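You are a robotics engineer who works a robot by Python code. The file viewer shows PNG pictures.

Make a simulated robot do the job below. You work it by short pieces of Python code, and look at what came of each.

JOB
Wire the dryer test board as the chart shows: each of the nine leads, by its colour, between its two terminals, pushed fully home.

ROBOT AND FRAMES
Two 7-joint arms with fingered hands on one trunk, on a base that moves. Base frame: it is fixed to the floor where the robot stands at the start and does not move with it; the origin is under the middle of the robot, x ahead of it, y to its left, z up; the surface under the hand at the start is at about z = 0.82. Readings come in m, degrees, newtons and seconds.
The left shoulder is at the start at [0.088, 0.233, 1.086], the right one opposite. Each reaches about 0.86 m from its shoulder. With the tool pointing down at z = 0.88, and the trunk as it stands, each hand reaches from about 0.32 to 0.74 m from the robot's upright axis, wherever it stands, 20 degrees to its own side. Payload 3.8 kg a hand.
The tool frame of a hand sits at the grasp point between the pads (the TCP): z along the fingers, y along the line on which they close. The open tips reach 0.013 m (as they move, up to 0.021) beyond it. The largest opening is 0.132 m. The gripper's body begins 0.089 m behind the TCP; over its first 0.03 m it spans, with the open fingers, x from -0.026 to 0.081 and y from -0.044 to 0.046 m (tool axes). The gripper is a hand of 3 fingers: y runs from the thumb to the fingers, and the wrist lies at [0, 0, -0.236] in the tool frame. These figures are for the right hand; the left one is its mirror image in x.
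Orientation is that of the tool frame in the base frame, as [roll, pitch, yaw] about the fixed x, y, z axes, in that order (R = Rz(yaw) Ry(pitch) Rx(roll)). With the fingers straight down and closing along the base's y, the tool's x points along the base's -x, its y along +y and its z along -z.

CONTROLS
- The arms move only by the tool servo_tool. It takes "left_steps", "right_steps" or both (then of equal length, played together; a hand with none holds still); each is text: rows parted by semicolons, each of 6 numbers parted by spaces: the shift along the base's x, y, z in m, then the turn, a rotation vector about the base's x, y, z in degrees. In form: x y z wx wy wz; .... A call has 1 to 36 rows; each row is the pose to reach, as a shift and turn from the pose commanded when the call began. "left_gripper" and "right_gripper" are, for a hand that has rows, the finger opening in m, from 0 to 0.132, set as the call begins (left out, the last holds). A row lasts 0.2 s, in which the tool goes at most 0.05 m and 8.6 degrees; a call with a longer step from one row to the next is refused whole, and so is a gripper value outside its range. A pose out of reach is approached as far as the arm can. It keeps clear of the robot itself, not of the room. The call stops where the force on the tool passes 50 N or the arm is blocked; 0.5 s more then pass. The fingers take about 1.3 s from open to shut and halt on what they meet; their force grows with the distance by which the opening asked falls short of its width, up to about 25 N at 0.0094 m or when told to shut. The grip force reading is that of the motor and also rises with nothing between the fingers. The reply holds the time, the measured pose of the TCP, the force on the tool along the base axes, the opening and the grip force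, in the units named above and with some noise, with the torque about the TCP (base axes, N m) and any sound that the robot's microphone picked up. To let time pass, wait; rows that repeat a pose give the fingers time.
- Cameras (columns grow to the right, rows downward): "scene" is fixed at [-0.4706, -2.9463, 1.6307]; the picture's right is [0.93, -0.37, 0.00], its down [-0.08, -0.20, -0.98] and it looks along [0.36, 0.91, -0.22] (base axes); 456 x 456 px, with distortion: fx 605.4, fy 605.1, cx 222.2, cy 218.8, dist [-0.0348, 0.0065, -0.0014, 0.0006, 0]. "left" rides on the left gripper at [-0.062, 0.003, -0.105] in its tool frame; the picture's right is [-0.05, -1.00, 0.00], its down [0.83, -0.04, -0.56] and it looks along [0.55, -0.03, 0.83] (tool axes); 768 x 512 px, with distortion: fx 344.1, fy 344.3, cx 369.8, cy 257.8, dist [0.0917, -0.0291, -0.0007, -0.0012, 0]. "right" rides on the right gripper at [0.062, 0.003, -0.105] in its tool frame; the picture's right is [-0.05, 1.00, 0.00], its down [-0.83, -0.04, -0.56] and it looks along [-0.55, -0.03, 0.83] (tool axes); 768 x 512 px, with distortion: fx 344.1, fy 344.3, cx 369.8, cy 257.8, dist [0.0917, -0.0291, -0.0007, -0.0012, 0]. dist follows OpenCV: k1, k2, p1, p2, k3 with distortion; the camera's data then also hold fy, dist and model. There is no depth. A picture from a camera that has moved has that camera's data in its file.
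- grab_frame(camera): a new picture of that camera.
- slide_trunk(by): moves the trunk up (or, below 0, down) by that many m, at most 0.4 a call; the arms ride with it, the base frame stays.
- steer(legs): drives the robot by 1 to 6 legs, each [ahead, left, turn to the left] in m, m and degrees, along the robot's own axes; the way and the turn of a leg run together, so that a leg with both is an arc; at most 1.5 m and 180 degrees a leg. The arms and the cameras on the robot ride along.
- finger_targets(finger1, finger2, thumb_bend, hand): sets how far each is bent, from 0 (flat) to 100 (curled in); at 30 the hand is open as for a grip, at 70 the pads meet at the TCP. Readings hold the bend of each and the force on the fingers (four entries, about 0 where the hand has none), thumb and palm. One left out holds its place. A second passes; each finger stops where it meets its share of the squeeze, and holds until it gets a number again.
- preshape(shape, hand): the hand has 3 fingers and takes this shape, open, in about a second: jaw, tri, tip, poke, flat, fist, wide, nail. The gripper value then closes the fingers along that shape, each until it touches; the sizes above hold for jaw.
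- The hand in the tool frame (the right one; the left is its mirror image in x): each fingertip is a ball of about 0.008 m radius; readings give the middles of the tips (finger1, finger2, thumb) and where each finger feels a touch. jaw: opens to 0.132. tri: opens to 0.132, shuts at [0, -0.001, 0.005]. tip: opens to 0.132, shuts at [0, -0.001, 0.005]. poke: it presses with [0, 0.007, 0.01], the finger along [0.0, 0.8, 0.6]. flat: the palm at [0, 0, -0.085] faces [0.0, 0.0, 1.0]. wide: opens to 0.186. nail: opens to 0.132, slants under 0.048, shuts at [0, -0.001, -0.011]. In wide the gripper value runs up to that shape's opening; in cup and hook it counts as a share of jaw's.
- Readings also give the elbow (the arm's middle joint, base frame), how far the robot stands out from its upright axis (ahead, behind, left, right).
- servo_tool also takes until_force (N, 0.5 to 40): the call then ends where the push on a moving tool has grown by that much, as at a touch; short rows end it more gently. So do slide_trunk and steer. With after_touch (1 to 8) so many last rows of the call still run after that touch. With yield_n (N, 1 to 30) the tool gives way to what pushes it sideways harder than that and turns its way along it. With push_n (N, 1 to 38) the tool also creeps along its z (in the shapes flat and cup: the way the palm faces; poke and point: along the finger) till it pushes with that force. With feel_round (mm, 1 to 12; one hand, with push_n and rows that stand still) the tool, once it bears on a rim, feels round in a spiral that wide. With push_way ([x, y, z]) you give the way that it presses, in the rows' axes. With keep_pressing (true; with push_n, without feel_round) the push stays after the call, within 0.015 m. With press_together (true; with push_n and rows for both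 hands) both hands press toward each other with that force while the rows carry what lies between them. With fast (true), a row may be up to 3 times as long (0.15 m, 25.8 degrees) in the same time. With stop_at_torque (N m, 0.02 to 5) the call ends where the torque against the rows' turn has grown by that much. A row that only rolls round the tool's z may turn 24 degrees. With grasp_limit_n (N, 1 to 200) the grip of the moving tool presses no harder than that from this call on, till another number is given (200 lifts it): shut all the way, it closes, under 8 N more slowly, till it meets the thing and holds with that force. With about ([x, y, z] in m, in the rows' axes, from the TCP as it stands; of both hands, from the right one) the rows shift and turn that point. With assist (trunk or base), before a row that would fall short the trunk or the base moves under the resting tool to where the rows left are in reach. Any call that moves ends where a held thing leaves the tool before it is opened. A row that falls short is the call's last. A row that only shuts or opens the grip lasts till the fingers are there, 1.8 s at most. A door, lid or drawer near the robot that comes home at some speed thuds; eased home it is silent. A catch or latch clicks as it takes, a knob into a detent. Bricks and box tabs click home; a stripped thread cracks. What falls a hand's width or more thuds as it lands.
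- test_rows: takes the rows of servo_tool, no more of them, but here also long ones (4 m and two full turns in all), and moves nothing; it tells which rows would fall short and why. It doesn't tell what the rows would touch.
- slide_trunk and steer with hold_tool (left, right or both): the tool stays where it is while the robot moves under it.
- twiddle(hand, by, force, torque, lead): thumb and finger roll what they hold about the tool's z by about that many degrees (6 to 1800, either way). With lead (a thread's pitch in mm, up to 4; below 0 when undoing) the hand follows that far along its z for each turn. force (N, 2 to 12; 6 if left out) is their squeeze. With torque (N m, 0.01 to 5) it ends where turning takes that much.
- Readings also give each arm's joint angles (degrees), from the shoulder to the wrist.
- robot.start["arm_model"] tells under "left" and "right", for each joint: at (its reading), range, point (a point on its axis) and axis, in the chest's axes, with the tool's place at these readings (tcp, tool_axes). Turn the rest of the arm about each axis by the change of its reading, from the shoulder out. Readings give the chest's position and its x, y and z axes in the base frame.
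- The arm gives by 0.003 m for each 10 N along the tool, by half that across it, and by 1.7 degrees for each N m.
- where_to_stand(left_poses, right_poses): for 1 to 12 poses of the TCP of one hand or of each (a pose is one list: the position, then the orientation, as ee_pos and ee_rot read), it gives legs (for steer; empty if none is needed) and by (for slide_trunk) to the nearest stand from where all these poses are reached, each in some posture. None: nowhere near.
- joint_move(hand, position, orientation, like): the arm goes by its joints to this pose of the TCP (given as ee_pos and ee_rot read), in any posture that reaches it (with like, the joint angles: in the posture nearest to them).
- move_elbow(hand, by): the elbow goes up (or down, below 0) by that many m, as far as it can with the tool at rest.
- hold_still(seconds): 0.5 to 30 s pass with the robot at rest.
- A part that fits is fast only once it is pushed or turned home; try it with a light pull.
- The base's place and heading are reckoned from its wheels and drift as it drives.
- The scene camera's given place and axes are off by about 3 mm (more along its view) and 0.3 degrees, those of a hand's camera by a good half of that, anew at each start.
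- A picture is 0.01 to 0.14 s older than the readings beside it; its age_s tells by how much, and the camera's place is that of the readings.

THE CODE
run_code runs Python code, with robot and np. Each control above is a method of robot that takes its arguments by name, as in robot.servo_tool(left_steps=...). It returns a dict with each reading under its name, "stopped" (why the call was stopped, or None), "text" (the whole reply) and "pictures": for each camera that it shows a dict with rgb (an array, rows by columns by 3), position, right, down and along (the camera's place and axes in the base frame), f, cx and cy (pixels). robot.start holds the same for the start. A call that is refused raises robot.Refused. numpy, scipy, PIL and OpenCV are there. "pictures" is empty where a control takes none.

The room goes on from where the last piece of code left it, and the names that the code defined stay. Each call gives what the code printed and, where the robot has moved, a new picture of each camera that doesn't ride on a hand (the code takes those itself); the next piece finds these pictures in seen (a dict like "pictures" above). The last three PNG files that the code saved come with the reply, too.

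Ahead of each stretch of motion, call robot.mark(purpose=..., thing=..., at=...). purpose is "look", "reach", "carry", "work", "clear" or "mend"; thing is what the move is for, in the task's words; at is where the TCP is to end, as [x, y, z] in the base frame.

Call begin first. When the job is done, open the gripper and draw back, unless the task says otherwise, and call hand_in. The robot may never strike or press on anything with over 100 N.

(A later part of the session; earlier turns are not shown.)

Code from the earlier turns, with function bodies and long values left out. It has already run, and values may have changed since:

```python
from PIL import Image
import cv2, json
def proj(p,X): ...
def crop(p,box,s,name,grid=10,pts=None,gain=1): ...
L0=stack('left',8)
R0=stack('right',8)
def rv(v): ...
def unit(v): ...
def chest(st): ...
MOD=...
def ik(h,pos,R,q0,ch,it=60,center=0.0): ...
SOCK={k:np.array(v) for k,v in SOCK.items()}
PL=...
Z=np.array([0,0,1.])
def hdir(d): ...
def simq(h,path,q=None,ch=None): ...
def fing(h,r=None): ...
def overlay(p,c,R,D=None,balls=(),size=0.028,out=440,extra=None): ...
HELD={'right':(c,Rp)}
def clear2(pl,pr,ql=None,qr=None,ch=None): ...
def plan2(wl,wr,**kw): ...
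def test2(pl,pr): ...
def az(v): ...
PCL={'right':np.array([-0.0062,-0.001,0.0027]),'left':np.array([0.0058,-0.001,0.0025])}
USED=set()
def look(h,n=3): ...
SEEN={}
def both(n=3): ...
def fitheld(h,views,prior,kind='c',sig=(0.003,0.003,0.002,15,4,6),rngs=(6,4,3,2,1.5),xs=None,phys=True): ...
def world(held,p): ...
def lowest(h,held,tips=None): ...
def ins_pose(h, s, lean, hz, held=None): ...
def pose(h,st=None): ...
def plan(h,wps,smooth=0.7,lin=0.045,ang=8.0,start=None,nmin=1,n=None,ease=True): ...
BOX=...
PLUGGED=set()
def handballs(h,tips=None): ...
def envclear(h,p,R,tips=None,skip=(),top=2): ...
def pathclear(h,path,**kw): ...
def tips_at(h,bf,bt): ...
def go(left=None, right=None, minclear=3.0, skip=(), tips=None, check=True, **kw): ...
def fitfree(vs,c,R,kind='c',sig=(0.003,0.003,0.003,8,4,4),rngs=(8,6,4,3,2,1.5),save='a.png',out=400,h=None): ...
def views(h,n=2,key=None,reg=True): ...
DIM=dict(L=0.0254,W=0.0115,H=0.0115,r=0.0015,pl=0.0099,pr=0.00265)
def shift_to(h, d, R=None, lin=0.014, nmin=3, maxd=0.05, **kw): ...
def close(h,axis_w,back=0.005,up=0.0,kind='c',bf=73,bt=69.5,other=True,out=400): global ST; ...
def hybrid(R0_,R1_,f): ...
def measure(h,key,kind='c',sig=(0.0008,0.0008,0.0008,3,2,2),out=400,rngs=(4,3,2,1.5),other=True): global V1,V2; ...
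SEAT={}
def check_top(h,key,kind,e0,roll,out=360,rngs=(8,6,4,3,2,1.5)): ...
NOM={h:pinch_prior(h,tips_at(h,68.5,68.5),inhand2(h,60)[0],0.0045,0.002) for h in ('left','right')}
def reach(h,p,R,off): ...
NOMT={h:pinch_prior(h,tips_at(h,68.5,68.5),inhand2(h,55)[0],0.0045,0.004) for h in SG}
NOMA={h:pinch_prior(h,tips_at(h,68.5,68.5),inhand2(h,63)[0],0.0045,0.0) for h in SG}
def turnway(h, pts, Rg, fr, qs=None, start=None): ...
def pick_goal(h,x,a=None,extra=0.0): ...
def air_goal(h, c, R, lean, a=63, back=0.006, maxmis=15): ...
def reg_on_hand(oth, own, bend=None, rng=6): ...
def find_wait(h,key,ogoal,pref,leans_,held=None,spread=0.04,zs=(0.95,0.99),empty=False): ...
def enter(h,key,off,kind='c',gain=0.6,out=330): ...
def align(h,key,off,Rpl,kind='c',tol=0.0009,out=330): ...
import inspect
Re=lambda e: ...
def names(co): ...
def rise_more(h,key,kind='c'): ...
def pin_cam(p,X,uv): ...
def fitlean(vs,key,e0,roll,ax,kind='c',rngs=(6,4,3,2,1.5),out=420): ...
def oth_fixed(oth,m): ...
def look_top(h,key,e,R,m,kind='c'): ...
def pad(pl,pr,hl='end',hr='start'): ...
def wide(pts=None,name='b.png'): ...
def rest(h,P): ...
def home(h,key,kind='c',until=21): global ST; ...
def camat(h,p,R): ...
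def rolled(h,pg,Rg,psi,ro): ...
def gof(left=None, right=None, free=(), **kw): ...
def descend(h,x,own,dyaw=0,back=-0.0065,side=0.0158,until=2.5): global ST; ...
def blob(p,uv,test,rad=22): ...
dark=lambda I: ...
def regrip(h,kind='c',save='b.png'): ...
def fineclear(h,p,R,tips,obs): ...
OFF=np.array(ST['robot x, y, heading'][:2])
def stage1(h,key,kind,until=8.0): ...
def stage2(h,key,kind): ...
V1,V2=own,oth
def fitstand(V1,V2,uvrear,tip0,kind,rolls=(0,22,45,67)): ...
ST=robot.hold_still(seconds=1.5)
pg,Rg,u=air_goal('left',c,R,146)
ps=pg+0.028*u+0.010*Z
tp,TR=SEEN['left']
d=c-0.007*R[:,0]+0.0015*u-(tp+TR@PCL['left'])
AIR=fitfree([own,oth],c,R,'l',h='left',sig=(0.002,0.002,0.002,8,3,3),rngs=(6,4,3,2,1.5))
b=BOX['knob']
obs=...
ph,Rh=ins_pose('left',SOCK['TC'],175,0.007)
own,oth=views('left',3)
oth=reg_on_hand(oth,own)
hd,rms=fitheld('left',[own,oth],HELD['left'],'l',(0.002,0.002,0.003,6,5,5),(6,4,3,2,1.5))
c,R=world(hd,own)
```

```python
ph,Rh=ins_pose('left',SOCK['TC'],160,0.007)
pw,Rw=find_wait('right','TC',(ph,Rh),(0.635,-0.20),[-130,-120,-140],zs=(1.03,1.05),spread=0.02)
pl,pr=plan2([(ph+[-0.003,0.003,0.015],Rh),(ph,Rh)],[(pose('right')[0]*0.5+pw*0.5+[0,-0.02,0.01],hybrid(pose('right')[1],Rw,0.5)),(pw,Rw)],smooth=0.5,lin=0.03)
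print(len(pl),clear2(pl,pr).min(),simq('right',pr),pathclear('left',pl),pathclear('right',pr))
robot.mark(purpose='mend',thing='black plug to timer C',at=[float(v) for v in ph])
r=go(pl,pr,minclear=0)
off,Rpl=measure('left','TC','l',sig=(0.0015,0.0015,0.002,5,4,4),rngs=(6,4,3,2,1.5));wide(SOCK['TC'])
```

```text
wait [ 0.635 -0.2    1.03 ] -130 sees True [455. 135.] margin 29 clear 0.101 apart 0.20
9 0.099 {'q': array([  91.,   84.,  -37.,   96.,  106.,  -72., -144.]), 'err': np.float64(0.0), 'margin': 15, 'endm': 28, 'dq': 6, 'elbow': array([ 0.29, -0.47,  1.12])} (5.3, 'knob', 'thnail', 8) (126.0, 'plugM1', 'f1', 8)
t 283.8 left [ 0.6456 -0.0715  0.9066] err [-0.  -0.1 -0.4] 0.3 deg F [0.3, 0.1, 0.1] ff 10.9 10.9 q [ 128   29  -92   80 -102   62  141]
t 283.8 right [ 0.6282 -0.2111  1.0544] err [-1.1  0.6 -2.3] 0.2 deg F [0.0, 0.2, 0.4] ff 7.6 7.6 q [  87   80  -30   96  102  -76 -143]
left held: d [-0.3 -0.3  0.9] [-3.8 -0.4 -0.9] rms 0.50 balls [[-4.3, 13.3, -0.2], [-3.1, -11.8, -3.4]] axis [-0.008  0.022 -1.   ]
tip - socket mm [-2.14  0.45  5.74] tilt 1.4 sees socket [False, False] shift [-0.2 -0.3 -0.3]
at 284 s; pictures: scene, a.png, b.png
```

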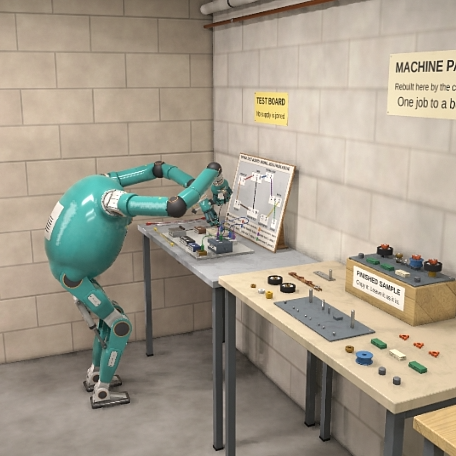

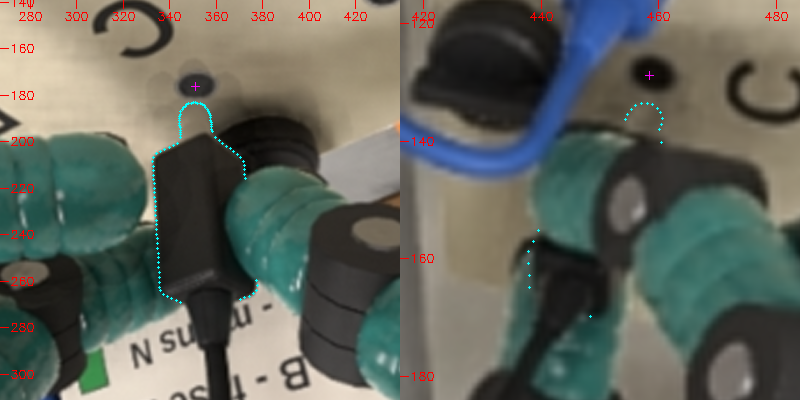

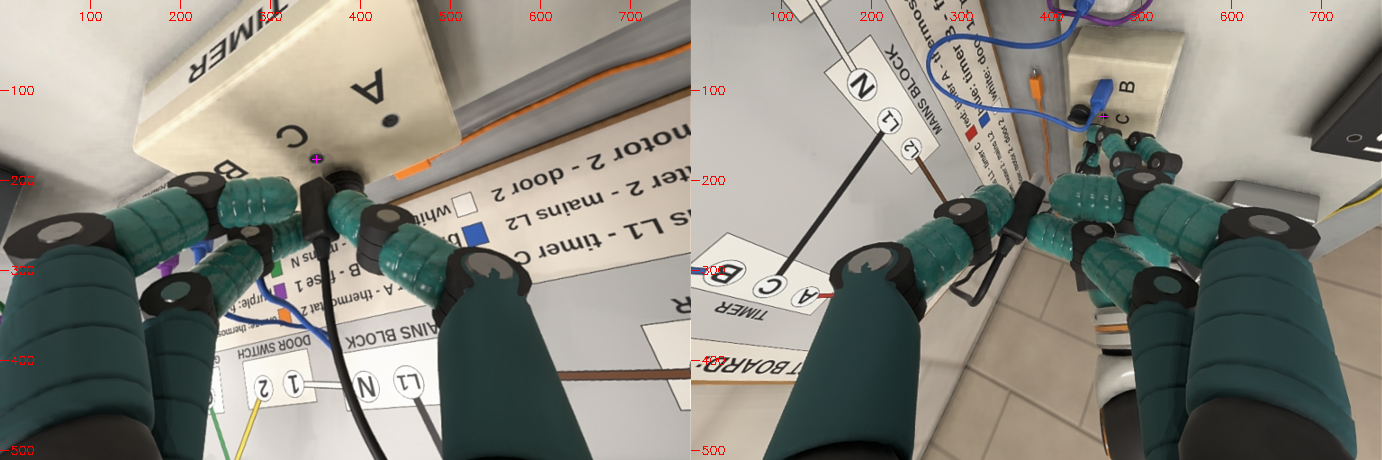

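```python
USED.discard('TC')
off,Rpl=measure('left','TC','l',sig=(0.001,0.001,0.0015,4,3,3))
robot.mark(purpose='work',thing='black plug into timer C',at=[float(v) for v in ph-0.017*Z])
off,Rpl=align('left','TC',off,Rpl,'l',tol=0.0011)
if np.linalg.norm(off[:2])<0.0016:
    F=enter('left','TC',off,'l')
```

```text
left held: d [ 0.4  0.4 -0.5] [-0.6 -0.3 -0.4] rms 0.51 balls [[-4.8, 12.9, 0.4], [-3.4, -12.2, -2.9]] axis [-0.014  0.028 -1.   ]
tip - socket mm [-2.05  0.21  5.73] tilt 1.8 sees socket [True, True] shift [ 0.  -0.5 -0.5]
left held: d [ 0.2  0.3 -0.3] [-0.  -0.3 -0.3] rms 0.49 balls [[-5.0, 12.6, 0.8], [-3.5, -12.4, -2.6]] axis [-0.009  0.008 -1.   ]
tip - socket mm [-0.03  0.75  2.8 ] tilt 0.7 sees socket [True, True] shift [ 0.3 -0.3 -0.3]
t 285.5 left [ 0.6461 -0.0711  0.8978] err [-1.2  0.4  1.1] 0.4 deg F [0.3, 0.3, 2.8] ff 11.5 11.5 q [ 127   30  -92   81 -104   61  142]
at 286 s; pictures: scene, a.png, b.png
```

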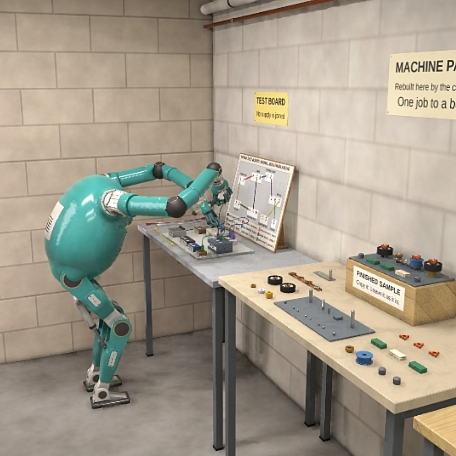

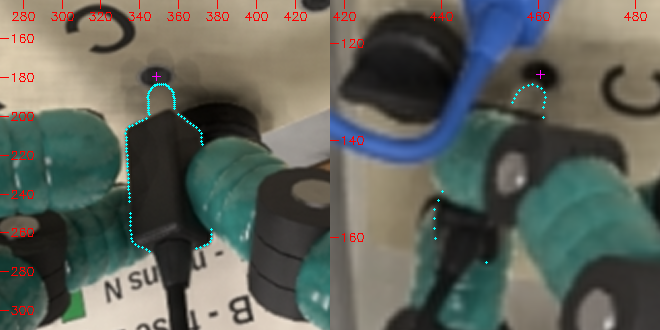

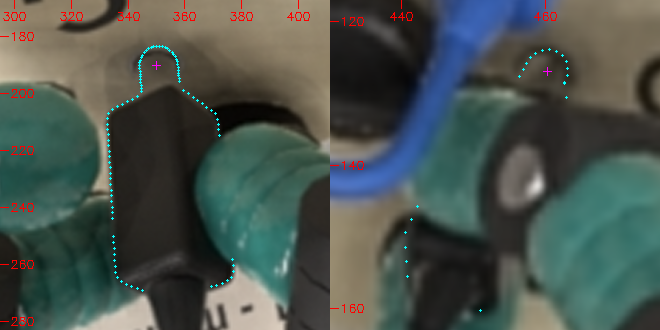

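```python
e,c,R=stage1('left','TC','l',until=9.0);fing('left')
```

```text
t 288.0 pressed 11.9 mm F [0.3, -1.9, 1.4] ff [0.0, 12.4, 0.0, 0.0, 11.1, 0.0] []
['TA'] ['L2'] kin depth [  2.3  -0.7 -12.9]
TC pin showing 4.8 mm axis [-0.024  0.012 -1.   ] roll -177 xy [ 0.  -0.1] rms 0.61
left tips mm [[-11.6, 19.1, -10.9], [11.8, 8.5, 3.4], [0.6, -11.3, 2.5]] bend [69.0, 70.0, 68.0] ff [0.0, 12.4, 0.0, 0.0, 11.1, 0.0] gap 0.02 F [0.3, -1.9, 1.4]
at 288 s; pictures: scene, a.png
```

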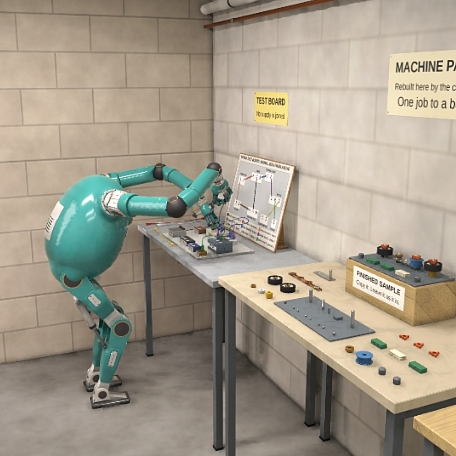

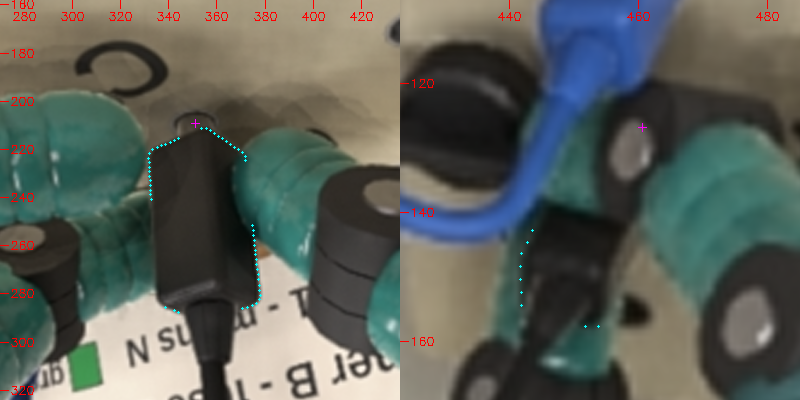

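```python
e,c,R,own=SEAT['left'];tp,TR=own['tool'];hd=(TR.T@(c-tp),TR.T@R);yc=np.clip((hd[0]-hd[1][:,0]*0.004)[1],-0.006,0.006);print(yc,65.3-yc/0.00168,65.6+yc/0.00168)
for bf,bt in ((70,68),(67,65),(65.3-yc/0.00168,65.6+yc/0.00168)):print(bf,bt,fineclear('left',tp,TR,tips_at('left',bf,bt),obs))
print([(R.T@(tp+TR@t-c)*1e3).round(1) for t in own['tips']])
```

```text
0.0018024070360116182 64.2271386690407 66.6728613309593
70 68 {'knob': (2.6, 'thnail'), 'TB': (4.4, 'f2'), 'TBcable': (8.5, 'f2')}
67 65 {'knob': (3.4, 'th'), 'TB': (2.2, 'f2'), 'TBcable': (6.7, 'f2')}
64.2271386690407 66.6728613309593 {'knob': (3.0, 'thnail'), 'TB': (0.4, 'f2'), 'TBcable': (4.9, 'f2')}
[array([ 2.6,  1.8, 26.2]), array([ 0.8,  9.1, -2.2]), array([  3.6, -13.1,  -5.9])]
at 288 s; pictures: none, as the robot has not moved
```

```python
def rise(h,key,kind='c',e0=0.005,bend=None):
    global ST
    USED.add(key);c,Rp=HELD[h];p0,Rq=pose(h);roll=az(Rq@Rp[:,2])
    yc=np.clip((c-Rp[:,0]*0.004)[1],-0.004,0.004);bend=bend or (round(65.3-yc/0.00168,1),round(65.6+yc/0.00168,1))
    ST=robot.finger_targets(finger2=bend[0],thumb_bend=bend[1],hand=h);print('after opening ff',ST[h+'_finger forces'],ST[h+'_bend'])
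    tc=tips_at(h,71.3,71.3);mid=(tc[1]+tc[2])/2
    top=c-Rp[:,0]*DIM['L']/2;d=Rq@(top-mid);own=look(h,1)
    d[2]=SOCK[key][2]+e0+DIM['L']+0.0103-(own['tool'][0]+own['tool'][1]@mid)[2]
    print('rise by',(d*1e3).round(1));assert np.linalg.norm(d[:2])<0.011 and 0.010<d[2]<0.038
    gof(**{h:plan(h,[(p0+np.r_[0.3*d[:2],0.55*d[2]],Rq),(p0+d,Rq)],lin=0.016,smooth=0.3,nmin=3)},free=(h,),minclear=-4,check=False,quiet=True)
    return check_top(h,key,kind,e0,roll,out=330)
def stage2(h,key,kind,bend=None):
    e,c,R,own=SEAT[h];HELD[h]=(own['tool'][1].T@(c-own['tool'][0]),own['tool'][1].T@R)
    return rise(h,key,kind,e0=float(np.clip(e,0.004,0.0065)),bend=bend)
e,c,R,o=stage2('left','TC','l',bend=(66,65.5))
```

```text
after opening ff [0.0, 0.1, 0.1, 0.1, 0.0, 0.0] [69.0, 65.0, 65.0]
rise by [-3.7 -1.4 28.2]
TC pin showing 4.7 mm axis [ 0.01  -0.007 -1.   ] roll -175 xy [-0.1  0.3] rms 0.57
tips over the shoulder by [-0.5  0.1 11. ]
at 290 s; pictures: scene, a.png
```

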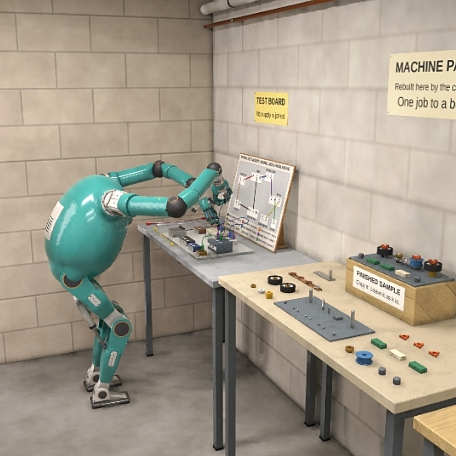

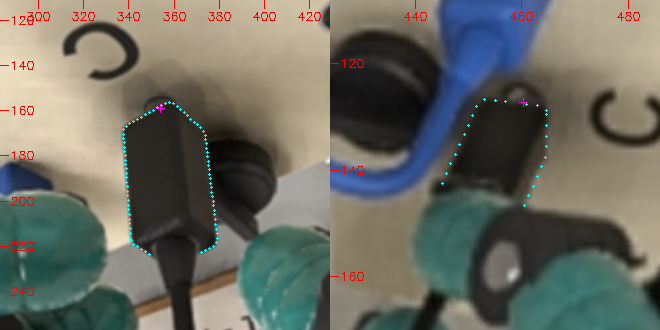

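```python
r=home('left','TC','l')
```

```text
t 293.8 pressed 11.9 mm F [0.7, -3.2, 0.9] ff [0.0, 1.8, 0.0, 0.0, 0.5, 0.0] ['heard: snap']
left tips mm [[-11.6, 19.1, -10.9], [12.0, 2.2, 2.5], [0.9, -12.1, 0.5]] bend [69.0, 73.0, 65.0] ff [0.0, 1.8, 0.0, 0.0, 0.5, 0.0] gap 0.0192 F [0.7, -3.2, 0.9]
stopped in row 8 (left hand): the force on the tool changed by as much as was asked; the commanded pose now lies on the row's line, as far along as the tool got
TC pin showing 0.4 mm axis [ 0.011 -0.065 -0.998] roll -176 xy [0.  0.3] rms 0.71
at 294 s; pictures: scene, a.png
```

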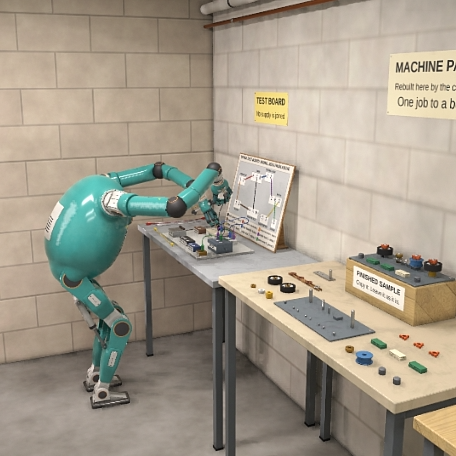

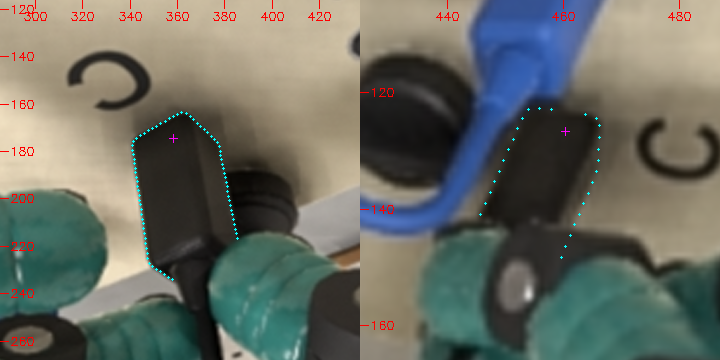

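```python
ph,Rh=ins_pose('right',SOCK['L1'],-108,0.007)
pw,Rw=find_wait('left','L1',(ph,Rh),(0.46,0.03),[90,75,105],held=NOM['left'],zs=(0.97,1.0))
p0,Rq=pose('left');p1,_=pose('right')
WL=turnway('left',[p0+0.03*hdir(160)+0.025*Z,p0+0.07*hdir(140)+0.08*Z,pw],Rw,[0,0.2,1])
WR=turnway('right',[p1+[-0.03,-0.01,0.0],[0.52,-0.19,1.0],ph+0.035*Z,ph],Rh,[0.1,0.8,1,1])
pl,pr=pad(plan('left',WL,smooth=0.6,lin=0.04),plan('right',WR,smooth=0.6,lin=0.03))
if 1: pr=[pose('right')]*2+pr;pl=pl+[pl[-1]]*2
print(len(pl),clear2(pl,pr),simq('left',pl),simq('right',pr),pathclear('left',pl[1:]),pathclear('right',pr),test2(pl,pr))
print(envclear('right',*ins_pose('right',SOCK['L1'],-108,-0.005),np.array(ST['right_fingertips']),top=3))
```

```text
wait [0.46 0.03 1.  ] 90 sees True [393. 167.] margin 30 clear 0.174 apart 0.21
16 [0.11  0.125 0.14  0.157 0.172 0.174 0.17  0.166 0.163 0.161 0.16  0.159 0.163 0.17  0.173 0.174] {'q': array([118.,  64., -62., 113., -66.,  72.,  54.]), 'err': np.float64(0.0), 'margin': 29, 'endm': 31, 'dq': 10, 'elbow': array([0.38, 0.44, 1.16])} {'q': array([  44.,   74.,   -8.,  128.,   96.,  -67., -150.]), 'err': np.float64(0.0), 'margin': 16, 'endm': 16, 'dq': 6, 'elbow': array([ 0.22, -0.5 ,  0.99])} (40.6, 'plugTC', 'f2nail', 0) (13.7, 'mains', 'f1', 15) every row is in reach
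[(1.7, 'mains', 'f1'), (24.7, 'door', 'f1'), (28.3, 'board', 'f1')]
at 294 s; pictures: scene
```

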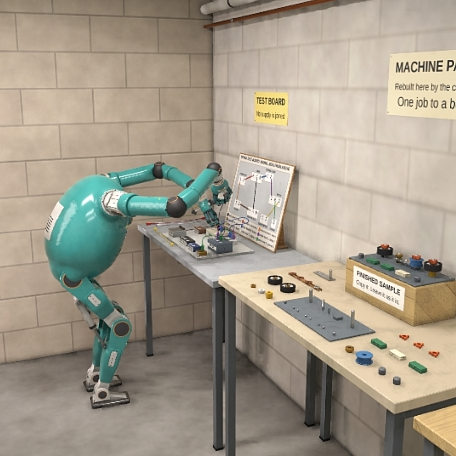

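```python
robot.mark(purpose='clear',thing='black plug in timer C',at=[float(v) for v in pw])
ST=robot.finger_targets(finger2=64,thumb_bend=64,hand='left');fing('left');assert max(ST['left_finger forces'])<3
robot.mark(purpose='carry',thing='black plug to mains L1',at=[float(v) for v in ph])
r=gof(pl,pr,free=('left',))
off,Rpl=measure('right','L1','l',sig=(0.0015,0.0015,0.002,5,4,4),rngs=(6,4,3,2,1.5));wide(SOCK['L1'])
```

```text
left tips mm [[-11.6, 19.1, -10.9], [11.9, 18.1, 5.9], [0.0, -18.8, 5.3]] bend [69.0, 64.0, 63.0] ff [0.0, 0.0, 0.0, 0.0, 0.1, 0.0] gap 0.0263 F [0.0, 1.2, 0.2]
t 298.3 left [0.4605 0.0406 1.0276] err [-1.4  1.3 -0.7] 0.2 deg F [0.4, 0.0, 0.1] ff 0.1 0.0 q [121  66 -66 113 -64  69  52]
t 298.3 right [ 0.4686 -0.1347  0.89  ] err [ 3.1  0.8 -2.3] 0.3 deg F [0.0, 0.4, -0.2] ff 7.7 7.5 q [  53   88  -26  128  104  -51 -154]
right held: d [-0.2  0.6 -0.8] [-0.8  1.   1.2] rms 0.54 balls [[-5.6, -12.0, 5.1], [-4.2, 12.6, 6.2]] axis [ 0.022  0.021 -1.   ]
tip - socket mm [3.83 1.81 4.91] tilt 1.7 sees socket [True, False] shift [ 0.1 -0.3  0.3]
at 298 s; pictures: scene, a.png, b.png
```

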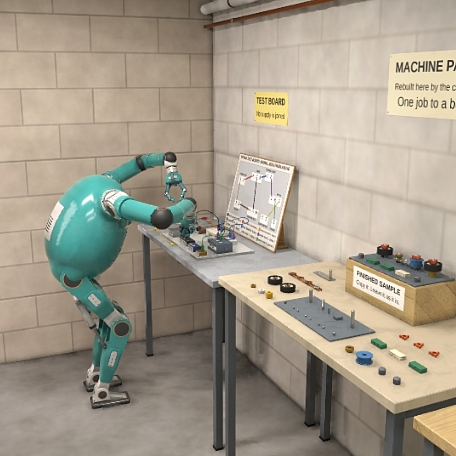

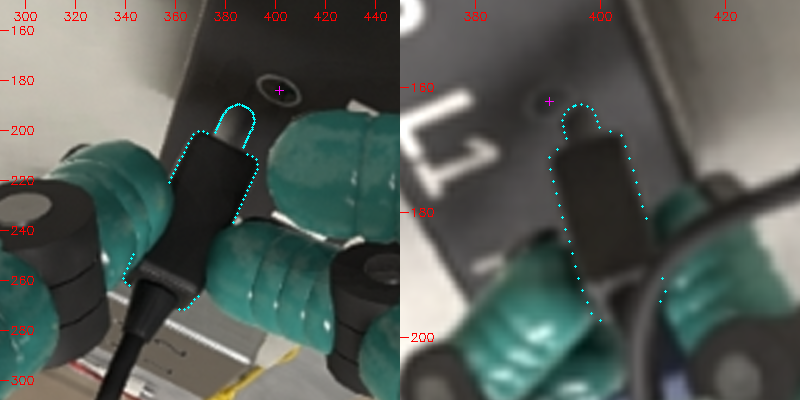

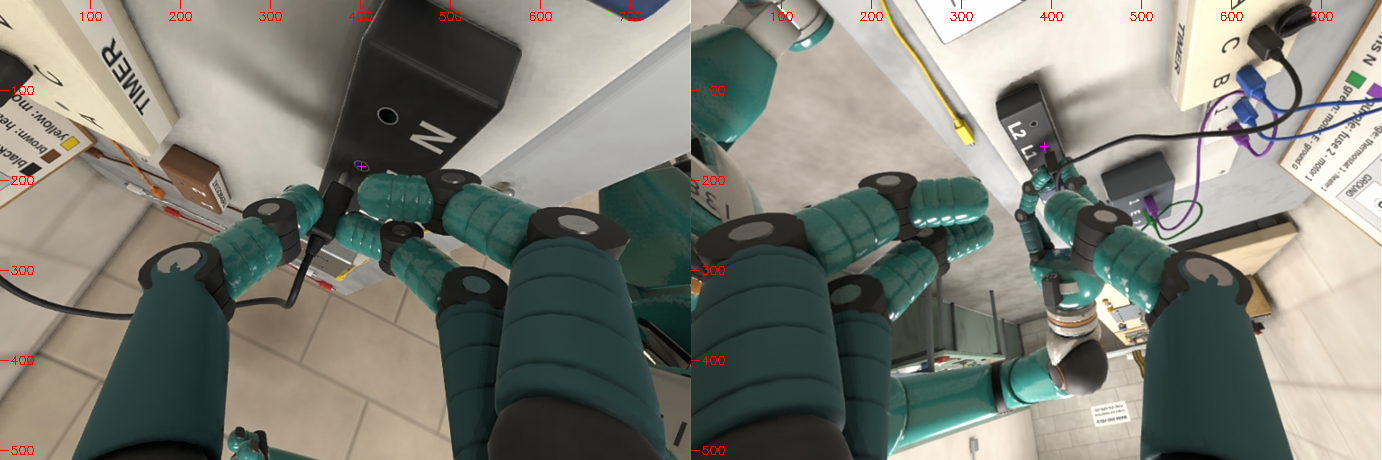

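```python
robot.mark(purpose='work',thing='black plug into mains L1',at=[float(v) for v in ph-0.017*Z])
off,Rpl=align('right','L1',off,Rpl,'l',tol=0.0011)
def bright(vs,X,name='b.png',half=0.02,out=450,gamma=0.55):
    ims=[]
    for p in vs:
        u_=proj(p,X);rad=int(half*p['f']/np.linalg.norm(X-p['position']));q=dict(p);q['rgb']=255*(np.clip(p['rgb'],0,255)/255.)**gamma
        im=crop(q,(int(u_[0])-rad,int(u_[1])-rad,int(u_[0])+rad,int(u_[1])+rad),out/(2*rad),None,grid=20);ims.append(cv2.resize(im,(out,out)))
    Image.fromarray(np.hstack(ims)).save(name)
bright([V1,V2],SOCK['L1']+0.006*Z)
```

```text
right held: d [-0.  0.  0.] [ 1.  -0.2 -0. ] rms 0.54 balls [[-5.5, -12.0, 5.2], [-4.2, 12.7, 5.9]] axis [ 0.007  0.005 -1.   ]
tip - socket mm [-0.59  0.85  3.35] tilt 0.5 sees socket [True, False] shift [ 0.  -0.3  0.3]
at 299 s; pictures: scene, a.png, b.png
```

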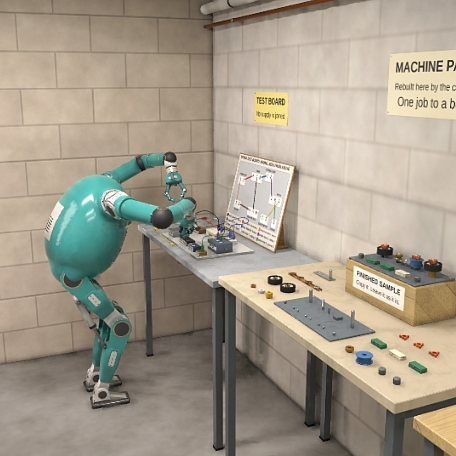

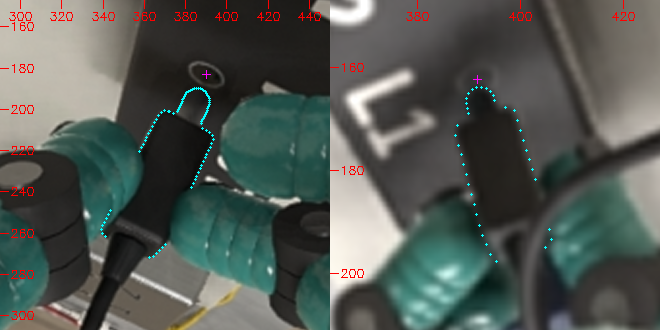

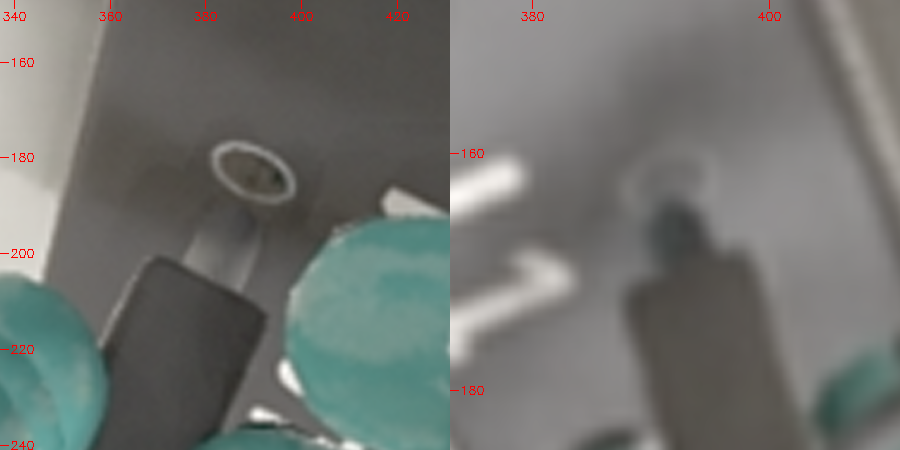

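```python
off=np.array([-0.0005,0.0011,0.003]);F=enter('right','L1',off,'l',gain=0.7)
V1,V2=views('right',3);bright([V1,V2],SOCK['L1']+0.006*Z,'a.png')
```

```text
t 300.2 right [ 0.4639 -0.1386  0.8827] err [ 1.3 -1.  -0.4] 0.7 deg F [-0.1, -1.0, 3.1] ff 7.8 8.2 q [  53   88  -26  129  103  -51 -154]
at 300 s; pictures: scene, b.png, a.png
```

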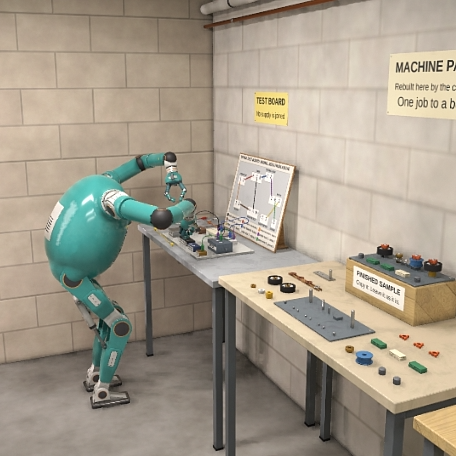

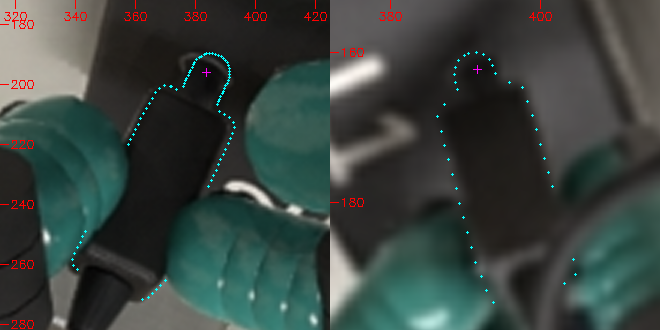

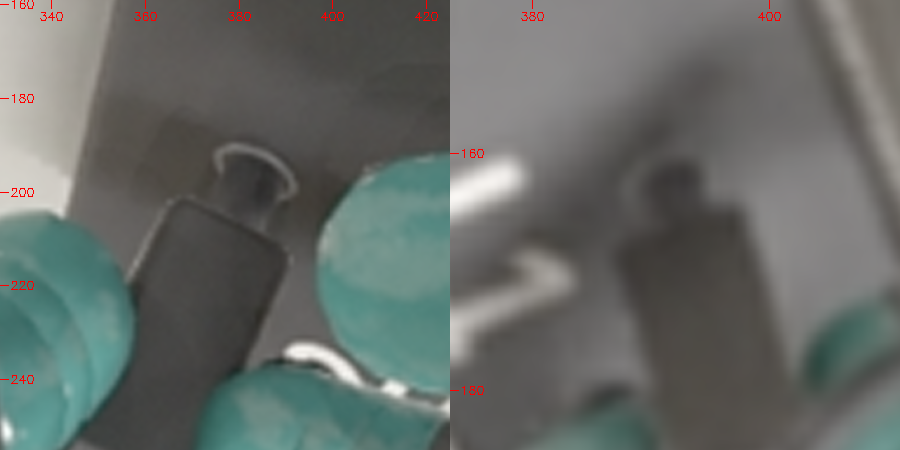

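```python
e,c,R=stage1('right','L1','l',until=7.0);fing('right');print(ST['right_touch'])
V1,V2=views('right',3);bright([V1,V2],SOCK['L1']+0.012*Z,'b.png',half=0.026)
```

```text
t 302.0 pressed 9.0 mm F [-1.7, 1.0, 1.8] ff [0.1, 9.3, 0.0, 0.1, 7.8, 0.1] []
['N'] ['L2'] kin depth [ -2.1  -0.9 -11.2]
L1 pin showing 4.5 mm axis [ 0.028  0.018 -0.999] roll -91 xy [-0. -1.] rms 0.56
right tips mm [[11.6, 16.0, -10.0], [-11.9, 4.7, 1.0], [0.1, -16.2, 6.9]] bend [70.0, 72.0, 70.0] ff [0.1, 9.3, 0.0, 0.1, 7.8, 0.1] gap 0.0227 F [-1.7, 1.0, 1.8]
[None, [-0.0081, 0.0012, 0.007], [-0.0036, -0.0097, 0.0063]]
at 302 s; pictures: scene, a.png, b.png
```

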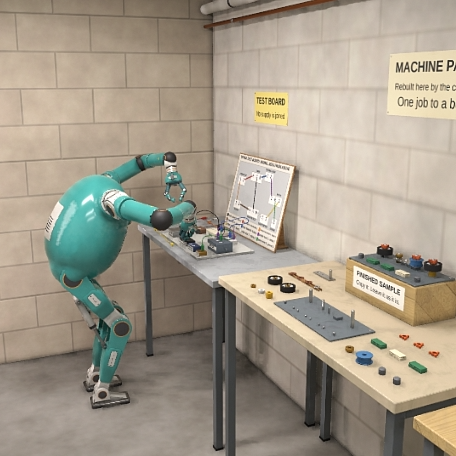

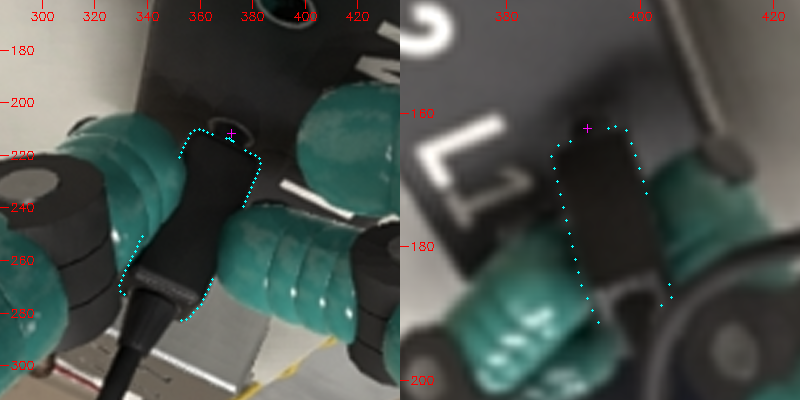

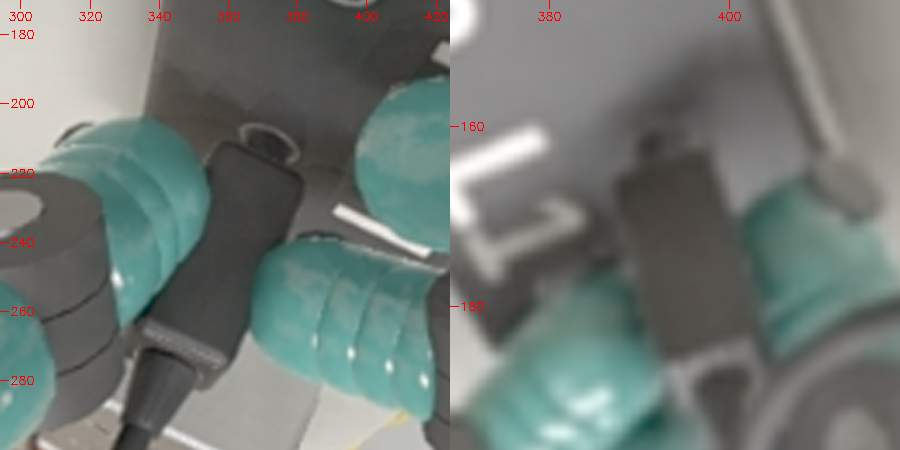

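```python
def rise(h,key,kind='c',e0=0.005,bend=None):
    global ST
    USED.add(key);c,Rp=HELD[h];p0,Rq=pose(h);roll=az(Rq@Rp[:,2])
    yc=np.clip((c-Rp[:,0]*0.004)[1],-0.004,0.004);bend=bend or (round(65.3-yc/0.00168,1),round(65.6+yc/0.00168,1))
    ST=robot.finger_targets(finger2=bend[0],thumb_bend=bend[1],hand=h);print('after opening ff',ST[h+'_finger forces'],ST[h+'_bend'])
    tc=tips_at(h,71.3,71.3);mid=(tc[1]+tc[2])/2;n=Rq@unit(tc[1]-tc[2]);skew=np.degrees(np.arcsin(n[2]));R1_=Rq
    if abs(skew)>7:R1_=rv(unit(np.cross(Z,n))*(skew-np.sign(skew)*3))@Rq
    top=c-Rp[:,0]*DIM['L']/2;d=Rq@(top-mid);own=look(h,1)
    d[2]=SOCK[key][2]+e0+DIM['L']+0.0103-(own['tool'][0]+own['tool'][1]@mid)[2]
    print('rise by',(d*1e3).round(1),'skew %.1f -> %.1f'%(skew,np.degrees(np.arcsin((R1_@unit(tc[1]-tc[2]))[2]))));assert np.linalg.norm(d[:2])<0.011 and 0.010<d[2]<0.038
    Rm=hybrid(Rq,R1_,0.5);m0=p0+Rq@mid
    gof(**{h:plan(h,[(m0+np.r_[0.3*d[:2],0.55*d[2]]-Rm@mid,Rm),(m0+d-R1_@mid,R1_)],lin=0.016,smooth=0.3,nmin=3)},free=(h,),minclear=-6,check=False,quiet=True)
    return check_top(h,key,kind,e0,roll,out=330)
tc=tips_at('right',71.3,71.3);n=unit(tc[1]-tc[2])
print('skew nominal',np.degrees(np.arcsin(-n@NOMT['right'][1][:,0])),np.degrees(np.arcsin(-n@NOMA['right'][1][:,0])),'now',np.degrees(np.arcsin((pose('right')[1]@n)[2])))
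C,r_,nm=handballs('right',tc)
for nme,ax in (('nomT',NOMT['right'][1][:,0]),('nomA',NOMA['right'][1][:,0]),('now',-pose('right')[1].T@Z)):print(nme,{k:round(float((-(c_-(tc[1]+tc[2])/2)@ax-rr)*1e3),1) for c_,rr,k in zip(C,r_,nm) if 'nail' in k})
```

```text
skew nominal 7.65810697113703 5.808380707590447 now -0.30924670135043697
nomT {'f1nail': -10.0, 'f2nail': -10.1, 'thnail': -11.9}
nomA {'f1nail': -7.0, 'f2nail': -10.9, 'thnail': -12.3}
now {'f1nail': -11.8, 'f2nail': -11.1, 'thnail': -10.1}
at 302 s; pictures: none, as the robot has not moved
```

```python
src=inspect.getsource(rise)
e,c,R,o=stage2('right','L1','l')
V1,V2=views('right',3);bright([V1,V2],SOCK['L1']+0.016*Z,'b.png',half=0.03)
```

```text
after opening ff [2.5, 0.0, 0.1, 0.0, 0.0, 0.0] [70.0, 67.0, 62.0]
rise by [ 4.3  5.9 24.8] skew -0.3 -> -0.3
L1 pin showing 4.8 mm axis [-0.003  0.001 -1.   ] roll -92 xy [-0.8 -1.1] rms 0.47
tips over the shoulder by [ 2.3 -1.2  8.9]
at 304 s; pictures: scene, a.png, b.png
```

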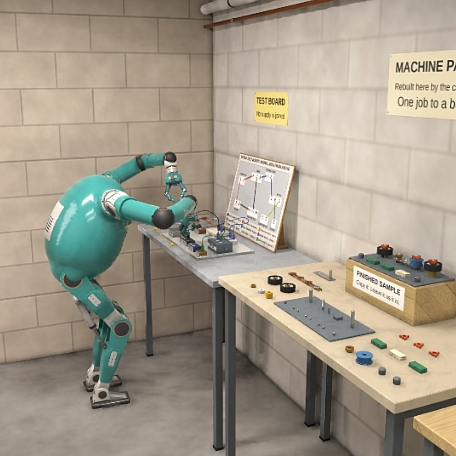

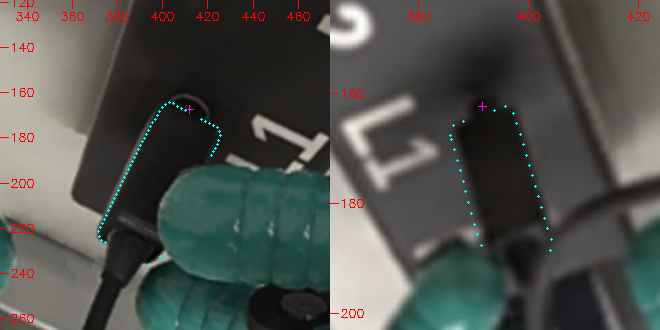

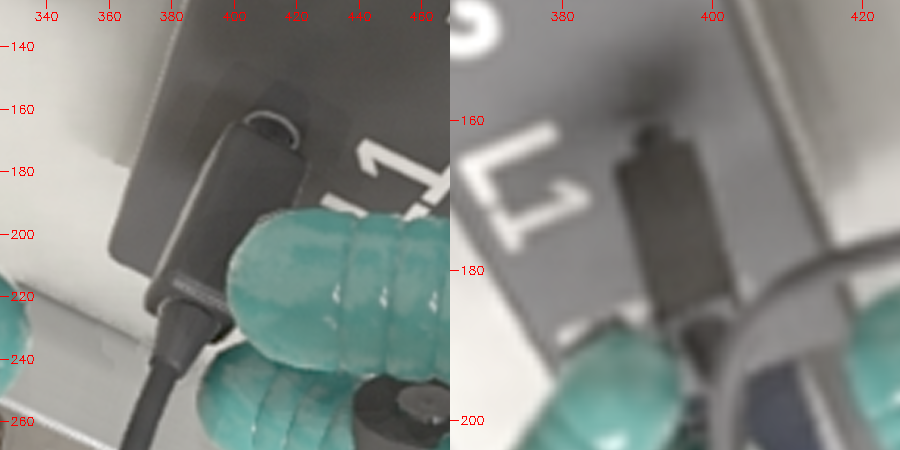

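```python
def rise_more(h,key,kind='c'):
    e,c,R,o=SEAT[h];d=np.r_[-0.85*o[:2],0.0115-o[2]];assert np.linalg.norm(d)<0.025
    p0,Rq=pose(h);gof(**{h:plan(h,[(p0+d,Rq)],lin=0.012,nmin=2)},free=(h,),minclear=-3,check=False,quiet=True)
    return check_top(h,key,kind,e,az(R[:,2]),out=330)
e,c,R,o=rise_more('right','L1','l')
if np.linalg.norm(o[:2])<0.002 and o[2]>0.0095 and R[2,0]<-0.997: r=home('right','L1','l')
```

```text
L1 pin showing 4.6 mm axis [ 0.005  0.01  -1.   ] roll -91 xy [-0.3 -0.9] rms 0.56
tips over the shoulder by [-1.3  0.3 12.6]
t 307.9 pressed 9.6 mm F [-2.0, 1.0, 7.2] ff [0.0, 9.5, 0.1, 0.0, 2.1, 0.0] ['heard: snap']
right tips mm [[11.6, 16.0, -10.0], [-11.9, 2.2, 2.4], [-0.2, -10.0, 3.6]] bend [70.0, 72.0, 69.0] ff [0.0, 9.5, 0.1, 0.0, 2.1, 0.0] gap 0.0164 F [-2.0, 1.0, 7.2]
stopped in row 10 (right hand): the force on the tool changed by as much as was asked; the commanded pose now lies on the row's line, as far along as the tool got
L1 pin showing -0.6 mm axis [ 0.004  0.006 -1.   ] roll -93 xy [-0.4 -0.3] rms 0.42
at 308 s; pictures: scene, a.png
```

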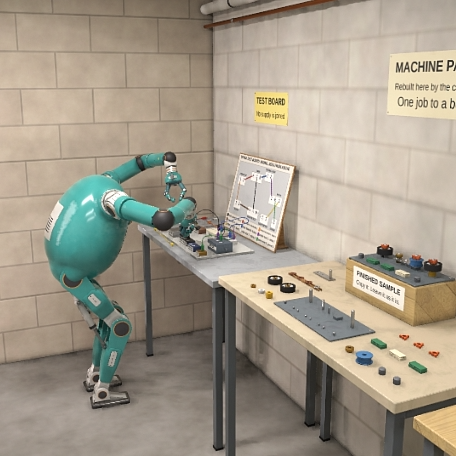

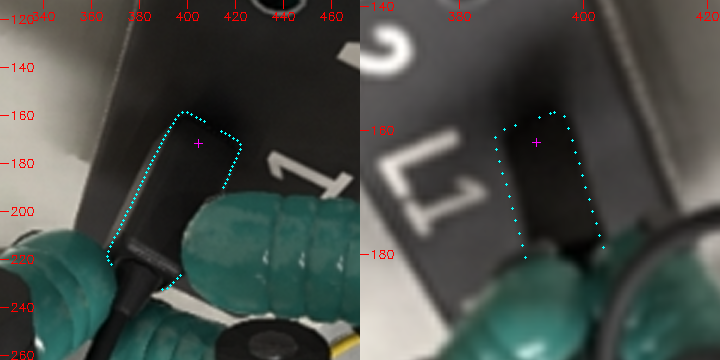

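```python
def reach2(h,p,R,ch=None):
    ch=ch or chest(ST);best_=None;sg=1 if h=='left' else -1
    base=np.array([125,40,-75,90,-100*sg,70*sg,100*sg],float) if h=='left' else np.array([120,50,-80,100,90,-70,-100.])
    for dq in ([0]*7,[-60,30,60,10,0,0,50*sg],[0,0,0,0,40*sg,0,-80*sg]):
        q,e,mg,P=ik(h,p,R,np.clip(base+dq,*MOD[h]['rng'].T),ch,30,0.25)
        if e<1e-3 and q[5]*sg>0 and q[6]*sg>-70 and (best_ is None or mg>best_[0]):best_=(mg,q)
        if best_ and best_[0]>22:break
    return best_
def leans2(h,key,held,rng=range(60,215,15),extra=(),ch=None):
    o=[];old=set(PLUGGED);PLUGGED.update(extra)
    for l in rng:
        l=l*(1 if h=='left' else -1);p,R=ins_pose(h,SOCK[key],l,-0.0065,held);b=reach2(h,p,R,ch)
        ec=[x for x in envclear(h,p,R,tips_at(h,68,68),top=4) if not(abs(BOX.get(x[1],(0,)*5)[4]-SOCK[key][2])<0.002 and x[0]>-1)][0]
        o.append('%d:%s/%d%s'%(l,'--' if b is None else '%d'%b[0],ec[0],ec[1][:6].replace('plug','') if ec[0]<8 else ''))
    PLUGGED.clear();PLUGGED.update(old);print(h[0],key,'|',','.join(extra),'|',' '.join(o))
import time;t0=time.time()
for key,ex in (('M2',()),('D2',()),('D2',('D1',)),('D1',()),('D1',('D2',)),('N',()),('L2',()),('H2',()),('H2',('H1',)),('H1',()),('H1',('H2',)),('S1',()),('S1',('S2',)),('S2',()),('S2',('S1',)),('TA',())):
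    leans2('right',key,NOMA['right'],extra=ex);leans2('left',key,NOMT['left'],extra=ex)
print(time.time()-t0)
```

```text
r M2 |  | -60:--/14 -75:--/18 -90:--/19 -105:0/16 -120:17/13 -135:30/10 -150:36/6ME -165:30/0ME -180:26/-6ME -195:25/-9ME -210:25/-10ME
l M2 |  | 60:--/-14M1 75:--/-14ME 90:--/-6ME 105:--/0ME 120:12/1ME 135:9/-4ME 150:--/-5ME 165:--/-5ME 180:--/-4ME 195:--/0ME 210:--/6ME
r D2 |  | -60:--/2G -75:--/11 -90:3/25 -105:18/27 -120:21/31 -135:15/35 -150:10/32 -165:4/31 -180:1/32 -195:0/35 -210:0/35
l D2 |  | 60:27/22 75:33/23 90:37/25 105:37/24 120:34/34 135:29/35 150:23/35 165:14/35 180:5/30 195:--/21 210:--/14
r D2 | D1 | -60:--/2G -75:--/11 -90:3/19 -105:18/16 -120:21/13 -135:15/10 -150:10/6D1 -165:4/0D1 -180:1/-6D1 -195:0/-9D1 -210:0/-10D1
l D2 | D1 | 60:27/-11D1 75:33/-14D1 90:37/-6D1 105:37/0D1 120:34/1D1 135:29/-4D1 150:23/-5D1 165:14/-5D1 180:5/-4D1 195:--/0D1 210:--/6D1
r D1 |  | -60:--/24 -75:--/29 -90:9/27 -105:23/28 -120:17/32 -135:11/35 -150:5/35 -165:1/35 -180:--/35 -195:--/35 -210:0/33
l D1 |  | 60:35/7L1 75:40/18 90:43/24 105:43/23 120:40/35 135:35/35 150:22/35 165:11/35 180:1/35 195:0/35 210:--/34
r D1 | D2 | -60:--/-14D2 -75:--/-10D2 -90:9/-6D2 -105:23/1D2 -120:17/5D2 -135:11/0D2 -150:5/-3D2 -165:1/-4D2 -180:--/-4D2 -195:--/-2D2 -210:0/3D2
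l D1 | D2 | 60:35/7L1 75:40/18 90:43/24 105:43/20 120:40/16 135:35/13 150:22/10 165:11/5D2 180:1/0D2 195:0/-6D2 210:--/-12D2
r N |  | -60:--/14 -75:5/18 -90:20/19 -105:19/16 -120:13/13 -135:7/10 -150:2/6L1 -165:0/0L1 -180:0/-6L1 -195:0/-9L1 -210:4/-10L1
l N |  | 60:47/-11L1 75:52/-14L1 90:46/-6L1 105:39/0L1 120:35/1L1 135:34/-4L1 150:22/-5L1 165:10/-5L1 180:0/-4L1 195:--/0L1 210:--/6L1
r L2 |  | -60:0/-14L1 -75:15/-10L1 -90:22/-6L1 -105:16/1L1 -120:10/5L1 -135:5/0L1 -150:2/-3L1 -165:1/-4L1 -180:2/-4L1 -195:6/-2L1 -210:11/3L1
l L2 |  | 60:47/16 75:44/20 90:35/24 105:28/20 120:23/16 135:21/13 150:22/10 165:8/5L1 180:0/0L1 195:--/-6L1 210:--/-12L1
r H2 |  | -60:10/-2coil -75:27/-2coil -90:28/-2coil -105:22/-2coil -120:17/-2coil -135:14/-2coil -150:14/-2coil -165:15/0coil -180:19/1coil -195:24/-1coil -210:25/-3coil
l H2 |  | 60:44/-2coil 75:34/-2coil 90:25/-2coil 105:18/-2coil 120:11/-2coil 135:7/-2coil 150:6/0coil 165:7/2coil 180:0/4coil 195:--/1coil 210:--/-1coil
r H2 | H1 | -60:10/-2coil -75:27/-2coil -90:28/-2coil -105:22/-2coil -120:17/-2coil -135:14/-2coil -150:14/-2coil -165:15/0coil -180:19/-6H1 -195:24/-9H1 -210:25/-10H1
l H2 | H1 | 60:44/-11H1 75:34/-14H1 90:25/-6H1 105:18/-2coil 120:11/-2coil 135:7/-4H1 150:6/-5H1 165:7/-5H1 180:0/-4H1 195:--/0H1 210:--/-1coil
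r H1 |  | -60:13/-2coil -75:30/-2coil -90:31/-2coil -105:25/-2coil -120:21/-2coil -135:18/-2coil -150:18/-2coil -165:20/0coil -180:24/2coil -195:27/0coil -210:24/-3coil
l H1 |  | 60:42/-2coil 75:33/-2coil 90:24/-2coil 105:16/-2coil 120:9/-2coil 135:4/-1coil 150:2/0coil 165:3/3coil 180:0/5coil 195:--/2coil 210:--/0coil
r H1 | H2 | -60:13/-14H2 -75:30/-10H2 -90:31/-6H2 -105:25/-2coil -120:21/-2coil -135:18/-2coil -150:18/-3H2 -165:20/-4H2 -180:24/-4H2 -195:27/-2H2 -210:24/-3coil
l H1 | H2 | 60:42/-2coil 75:33/-2coil 90:24/-2coil 105:16/-2coil 120:9/-2coil 135:4/-1coil 150:2/0coil 165:3/3coil 180:0/0H2 195:--/-6H2 210:--/-12H2
r S1 |  | -60:--/36 -75:5/36 -90:25/36 -105:47/36 -120:51/36 -135:48/34 -150:45/33 -165:40/36 -180:35/36 -195:30/36 -210:26/36
l S1 |  | 60:29/36 75:40/36 90:50/36 105:47/36 120:38/36 135:31/23 150:27/20 165:27/24 180:21/32 195:7/35 210:0/35
r S1 | S2 | -60:--/-14S2 -75:5/-10S2 -90:25/-6S2 -105:47/1S2 -120:51/5S2 -135:48/0S2 -150:45/-3S2 -165:40/-4S2 -180:35/-4S2 -195:30/-2S2 -210:26/3S2
l S1 | S2 | 60:29/16 75:40/20 90:50/24 105:47/20 120:38/16 135:31/13 150:27/10 165:27/5S2 180:21/0S2 195:7/-6S2 210:0/-12S2
r S2 |  | -60:--/14 -75:4/19 -90:23/28 -105:45/36 -120:48/36 -135:44/35 -150:42/34 -165:40/36 -180:35/36 -195:31/36 -210:27/36
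l S2 |  | 60:30/36 75:41/36 90:51/36 105:48/36 120:40/29 135:34/23 150:30/21 165:30/25 180:19/34 195:5/31 210:0/18
r S2 | S1 | -60:--/14 -75:4/18 -90:23/19 -105:45/16 -120:48/13 -135:44/10 -150:42/6S1 -165:40/0S1 -180:35/-6S1 -195:31/-9S1 -210:27/-10S1
l S2 | S1 | 60:30/-11S1 75:41/-14S1 90:51/-6S1 105:48/0S1 120:40/1S1 135:34/-4S1 150:30/-5S1 165:30/-5S1 180:19/-4S1 195:5/0S1 210:0/6S1
r TA |  | -60:--/-14TC -75:--/-10TC -90:9/-6TC -105:29/1TC -120:49/5TC -135:48/0TC -150:45/-3TC -165:43/-4TC -180:38/-4TC -195:33/-2TC -210:28/3TC
l TA |  | 60:--/11 75:36/14 90:48/17 105:56/20 120:58/16 135:53/13 150:48/10 165:34/5TC 180:22/0TC 195:11/-6TC 210:2/-12TC
30.027491331100464
at 308 s; pictures: none, as the robot has not moved
```

```python
Lv,Rv=both(3)
for nme in ('yelB','orB','brnB','brnA','whA','whB','redA','redB'):
    x_=PL[nme];pg,Rg=pick_goal('left',x_);b_=reach('left',pg+0.016*Z,Rg,OFF);print(nme,np.round(x_,3),None if b_ is None else (round(b_[0]),np.round(b_[1]).astype(int).tolist()))
pts=np.array([[PL[k][0],PL[k][1],0.828] for k in ('yelA','yelB','orA','orB','brnB','brnA','whA','whB','redA','redB')])
Image.fromarray(np.hstack([crop(p,(0,0,768,512),0.9,None,grid=100,pts=proj(p,pts)) for p in (Lv,Rv)])).save('a.png')
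Image.fromarray(np.hstack([crop(p,(0,0,768,512),0.9,None,grid=100,pts=proj(p,pts)) for p in (L0,R0)])).save('b.png')
```

```text
yelB [ 0.39   0.268 90.092] (16, [137, 36, -121, 121, -75, 99, 73])
orB [ 0.738  0.303 90.092] None
brnB [0.821 0.213 5.092] (20, [113, 52, -99, 79, -144, 49, -26])
brnA [  0.474   0.171 191.092] (7, [115, 45, -105, 61, -31, 108, 107])
whA [  0.447   0.358 180.092] (1, [116, 62, -115, 67, -45, 114, 83])
whB [0.8   0.373 0.092] (23, [99, 73, -85, 84, -141, 32, -47])
redA [  0.395   0.413 180.092] (2, [114, 75, -112, 80, -51, 113, 84])
redB [0.75  0.428 0.092] (21, [91, 85, -80, 93, -143, 30, -47])
at 308 s; pictures: a.png, b.png
```

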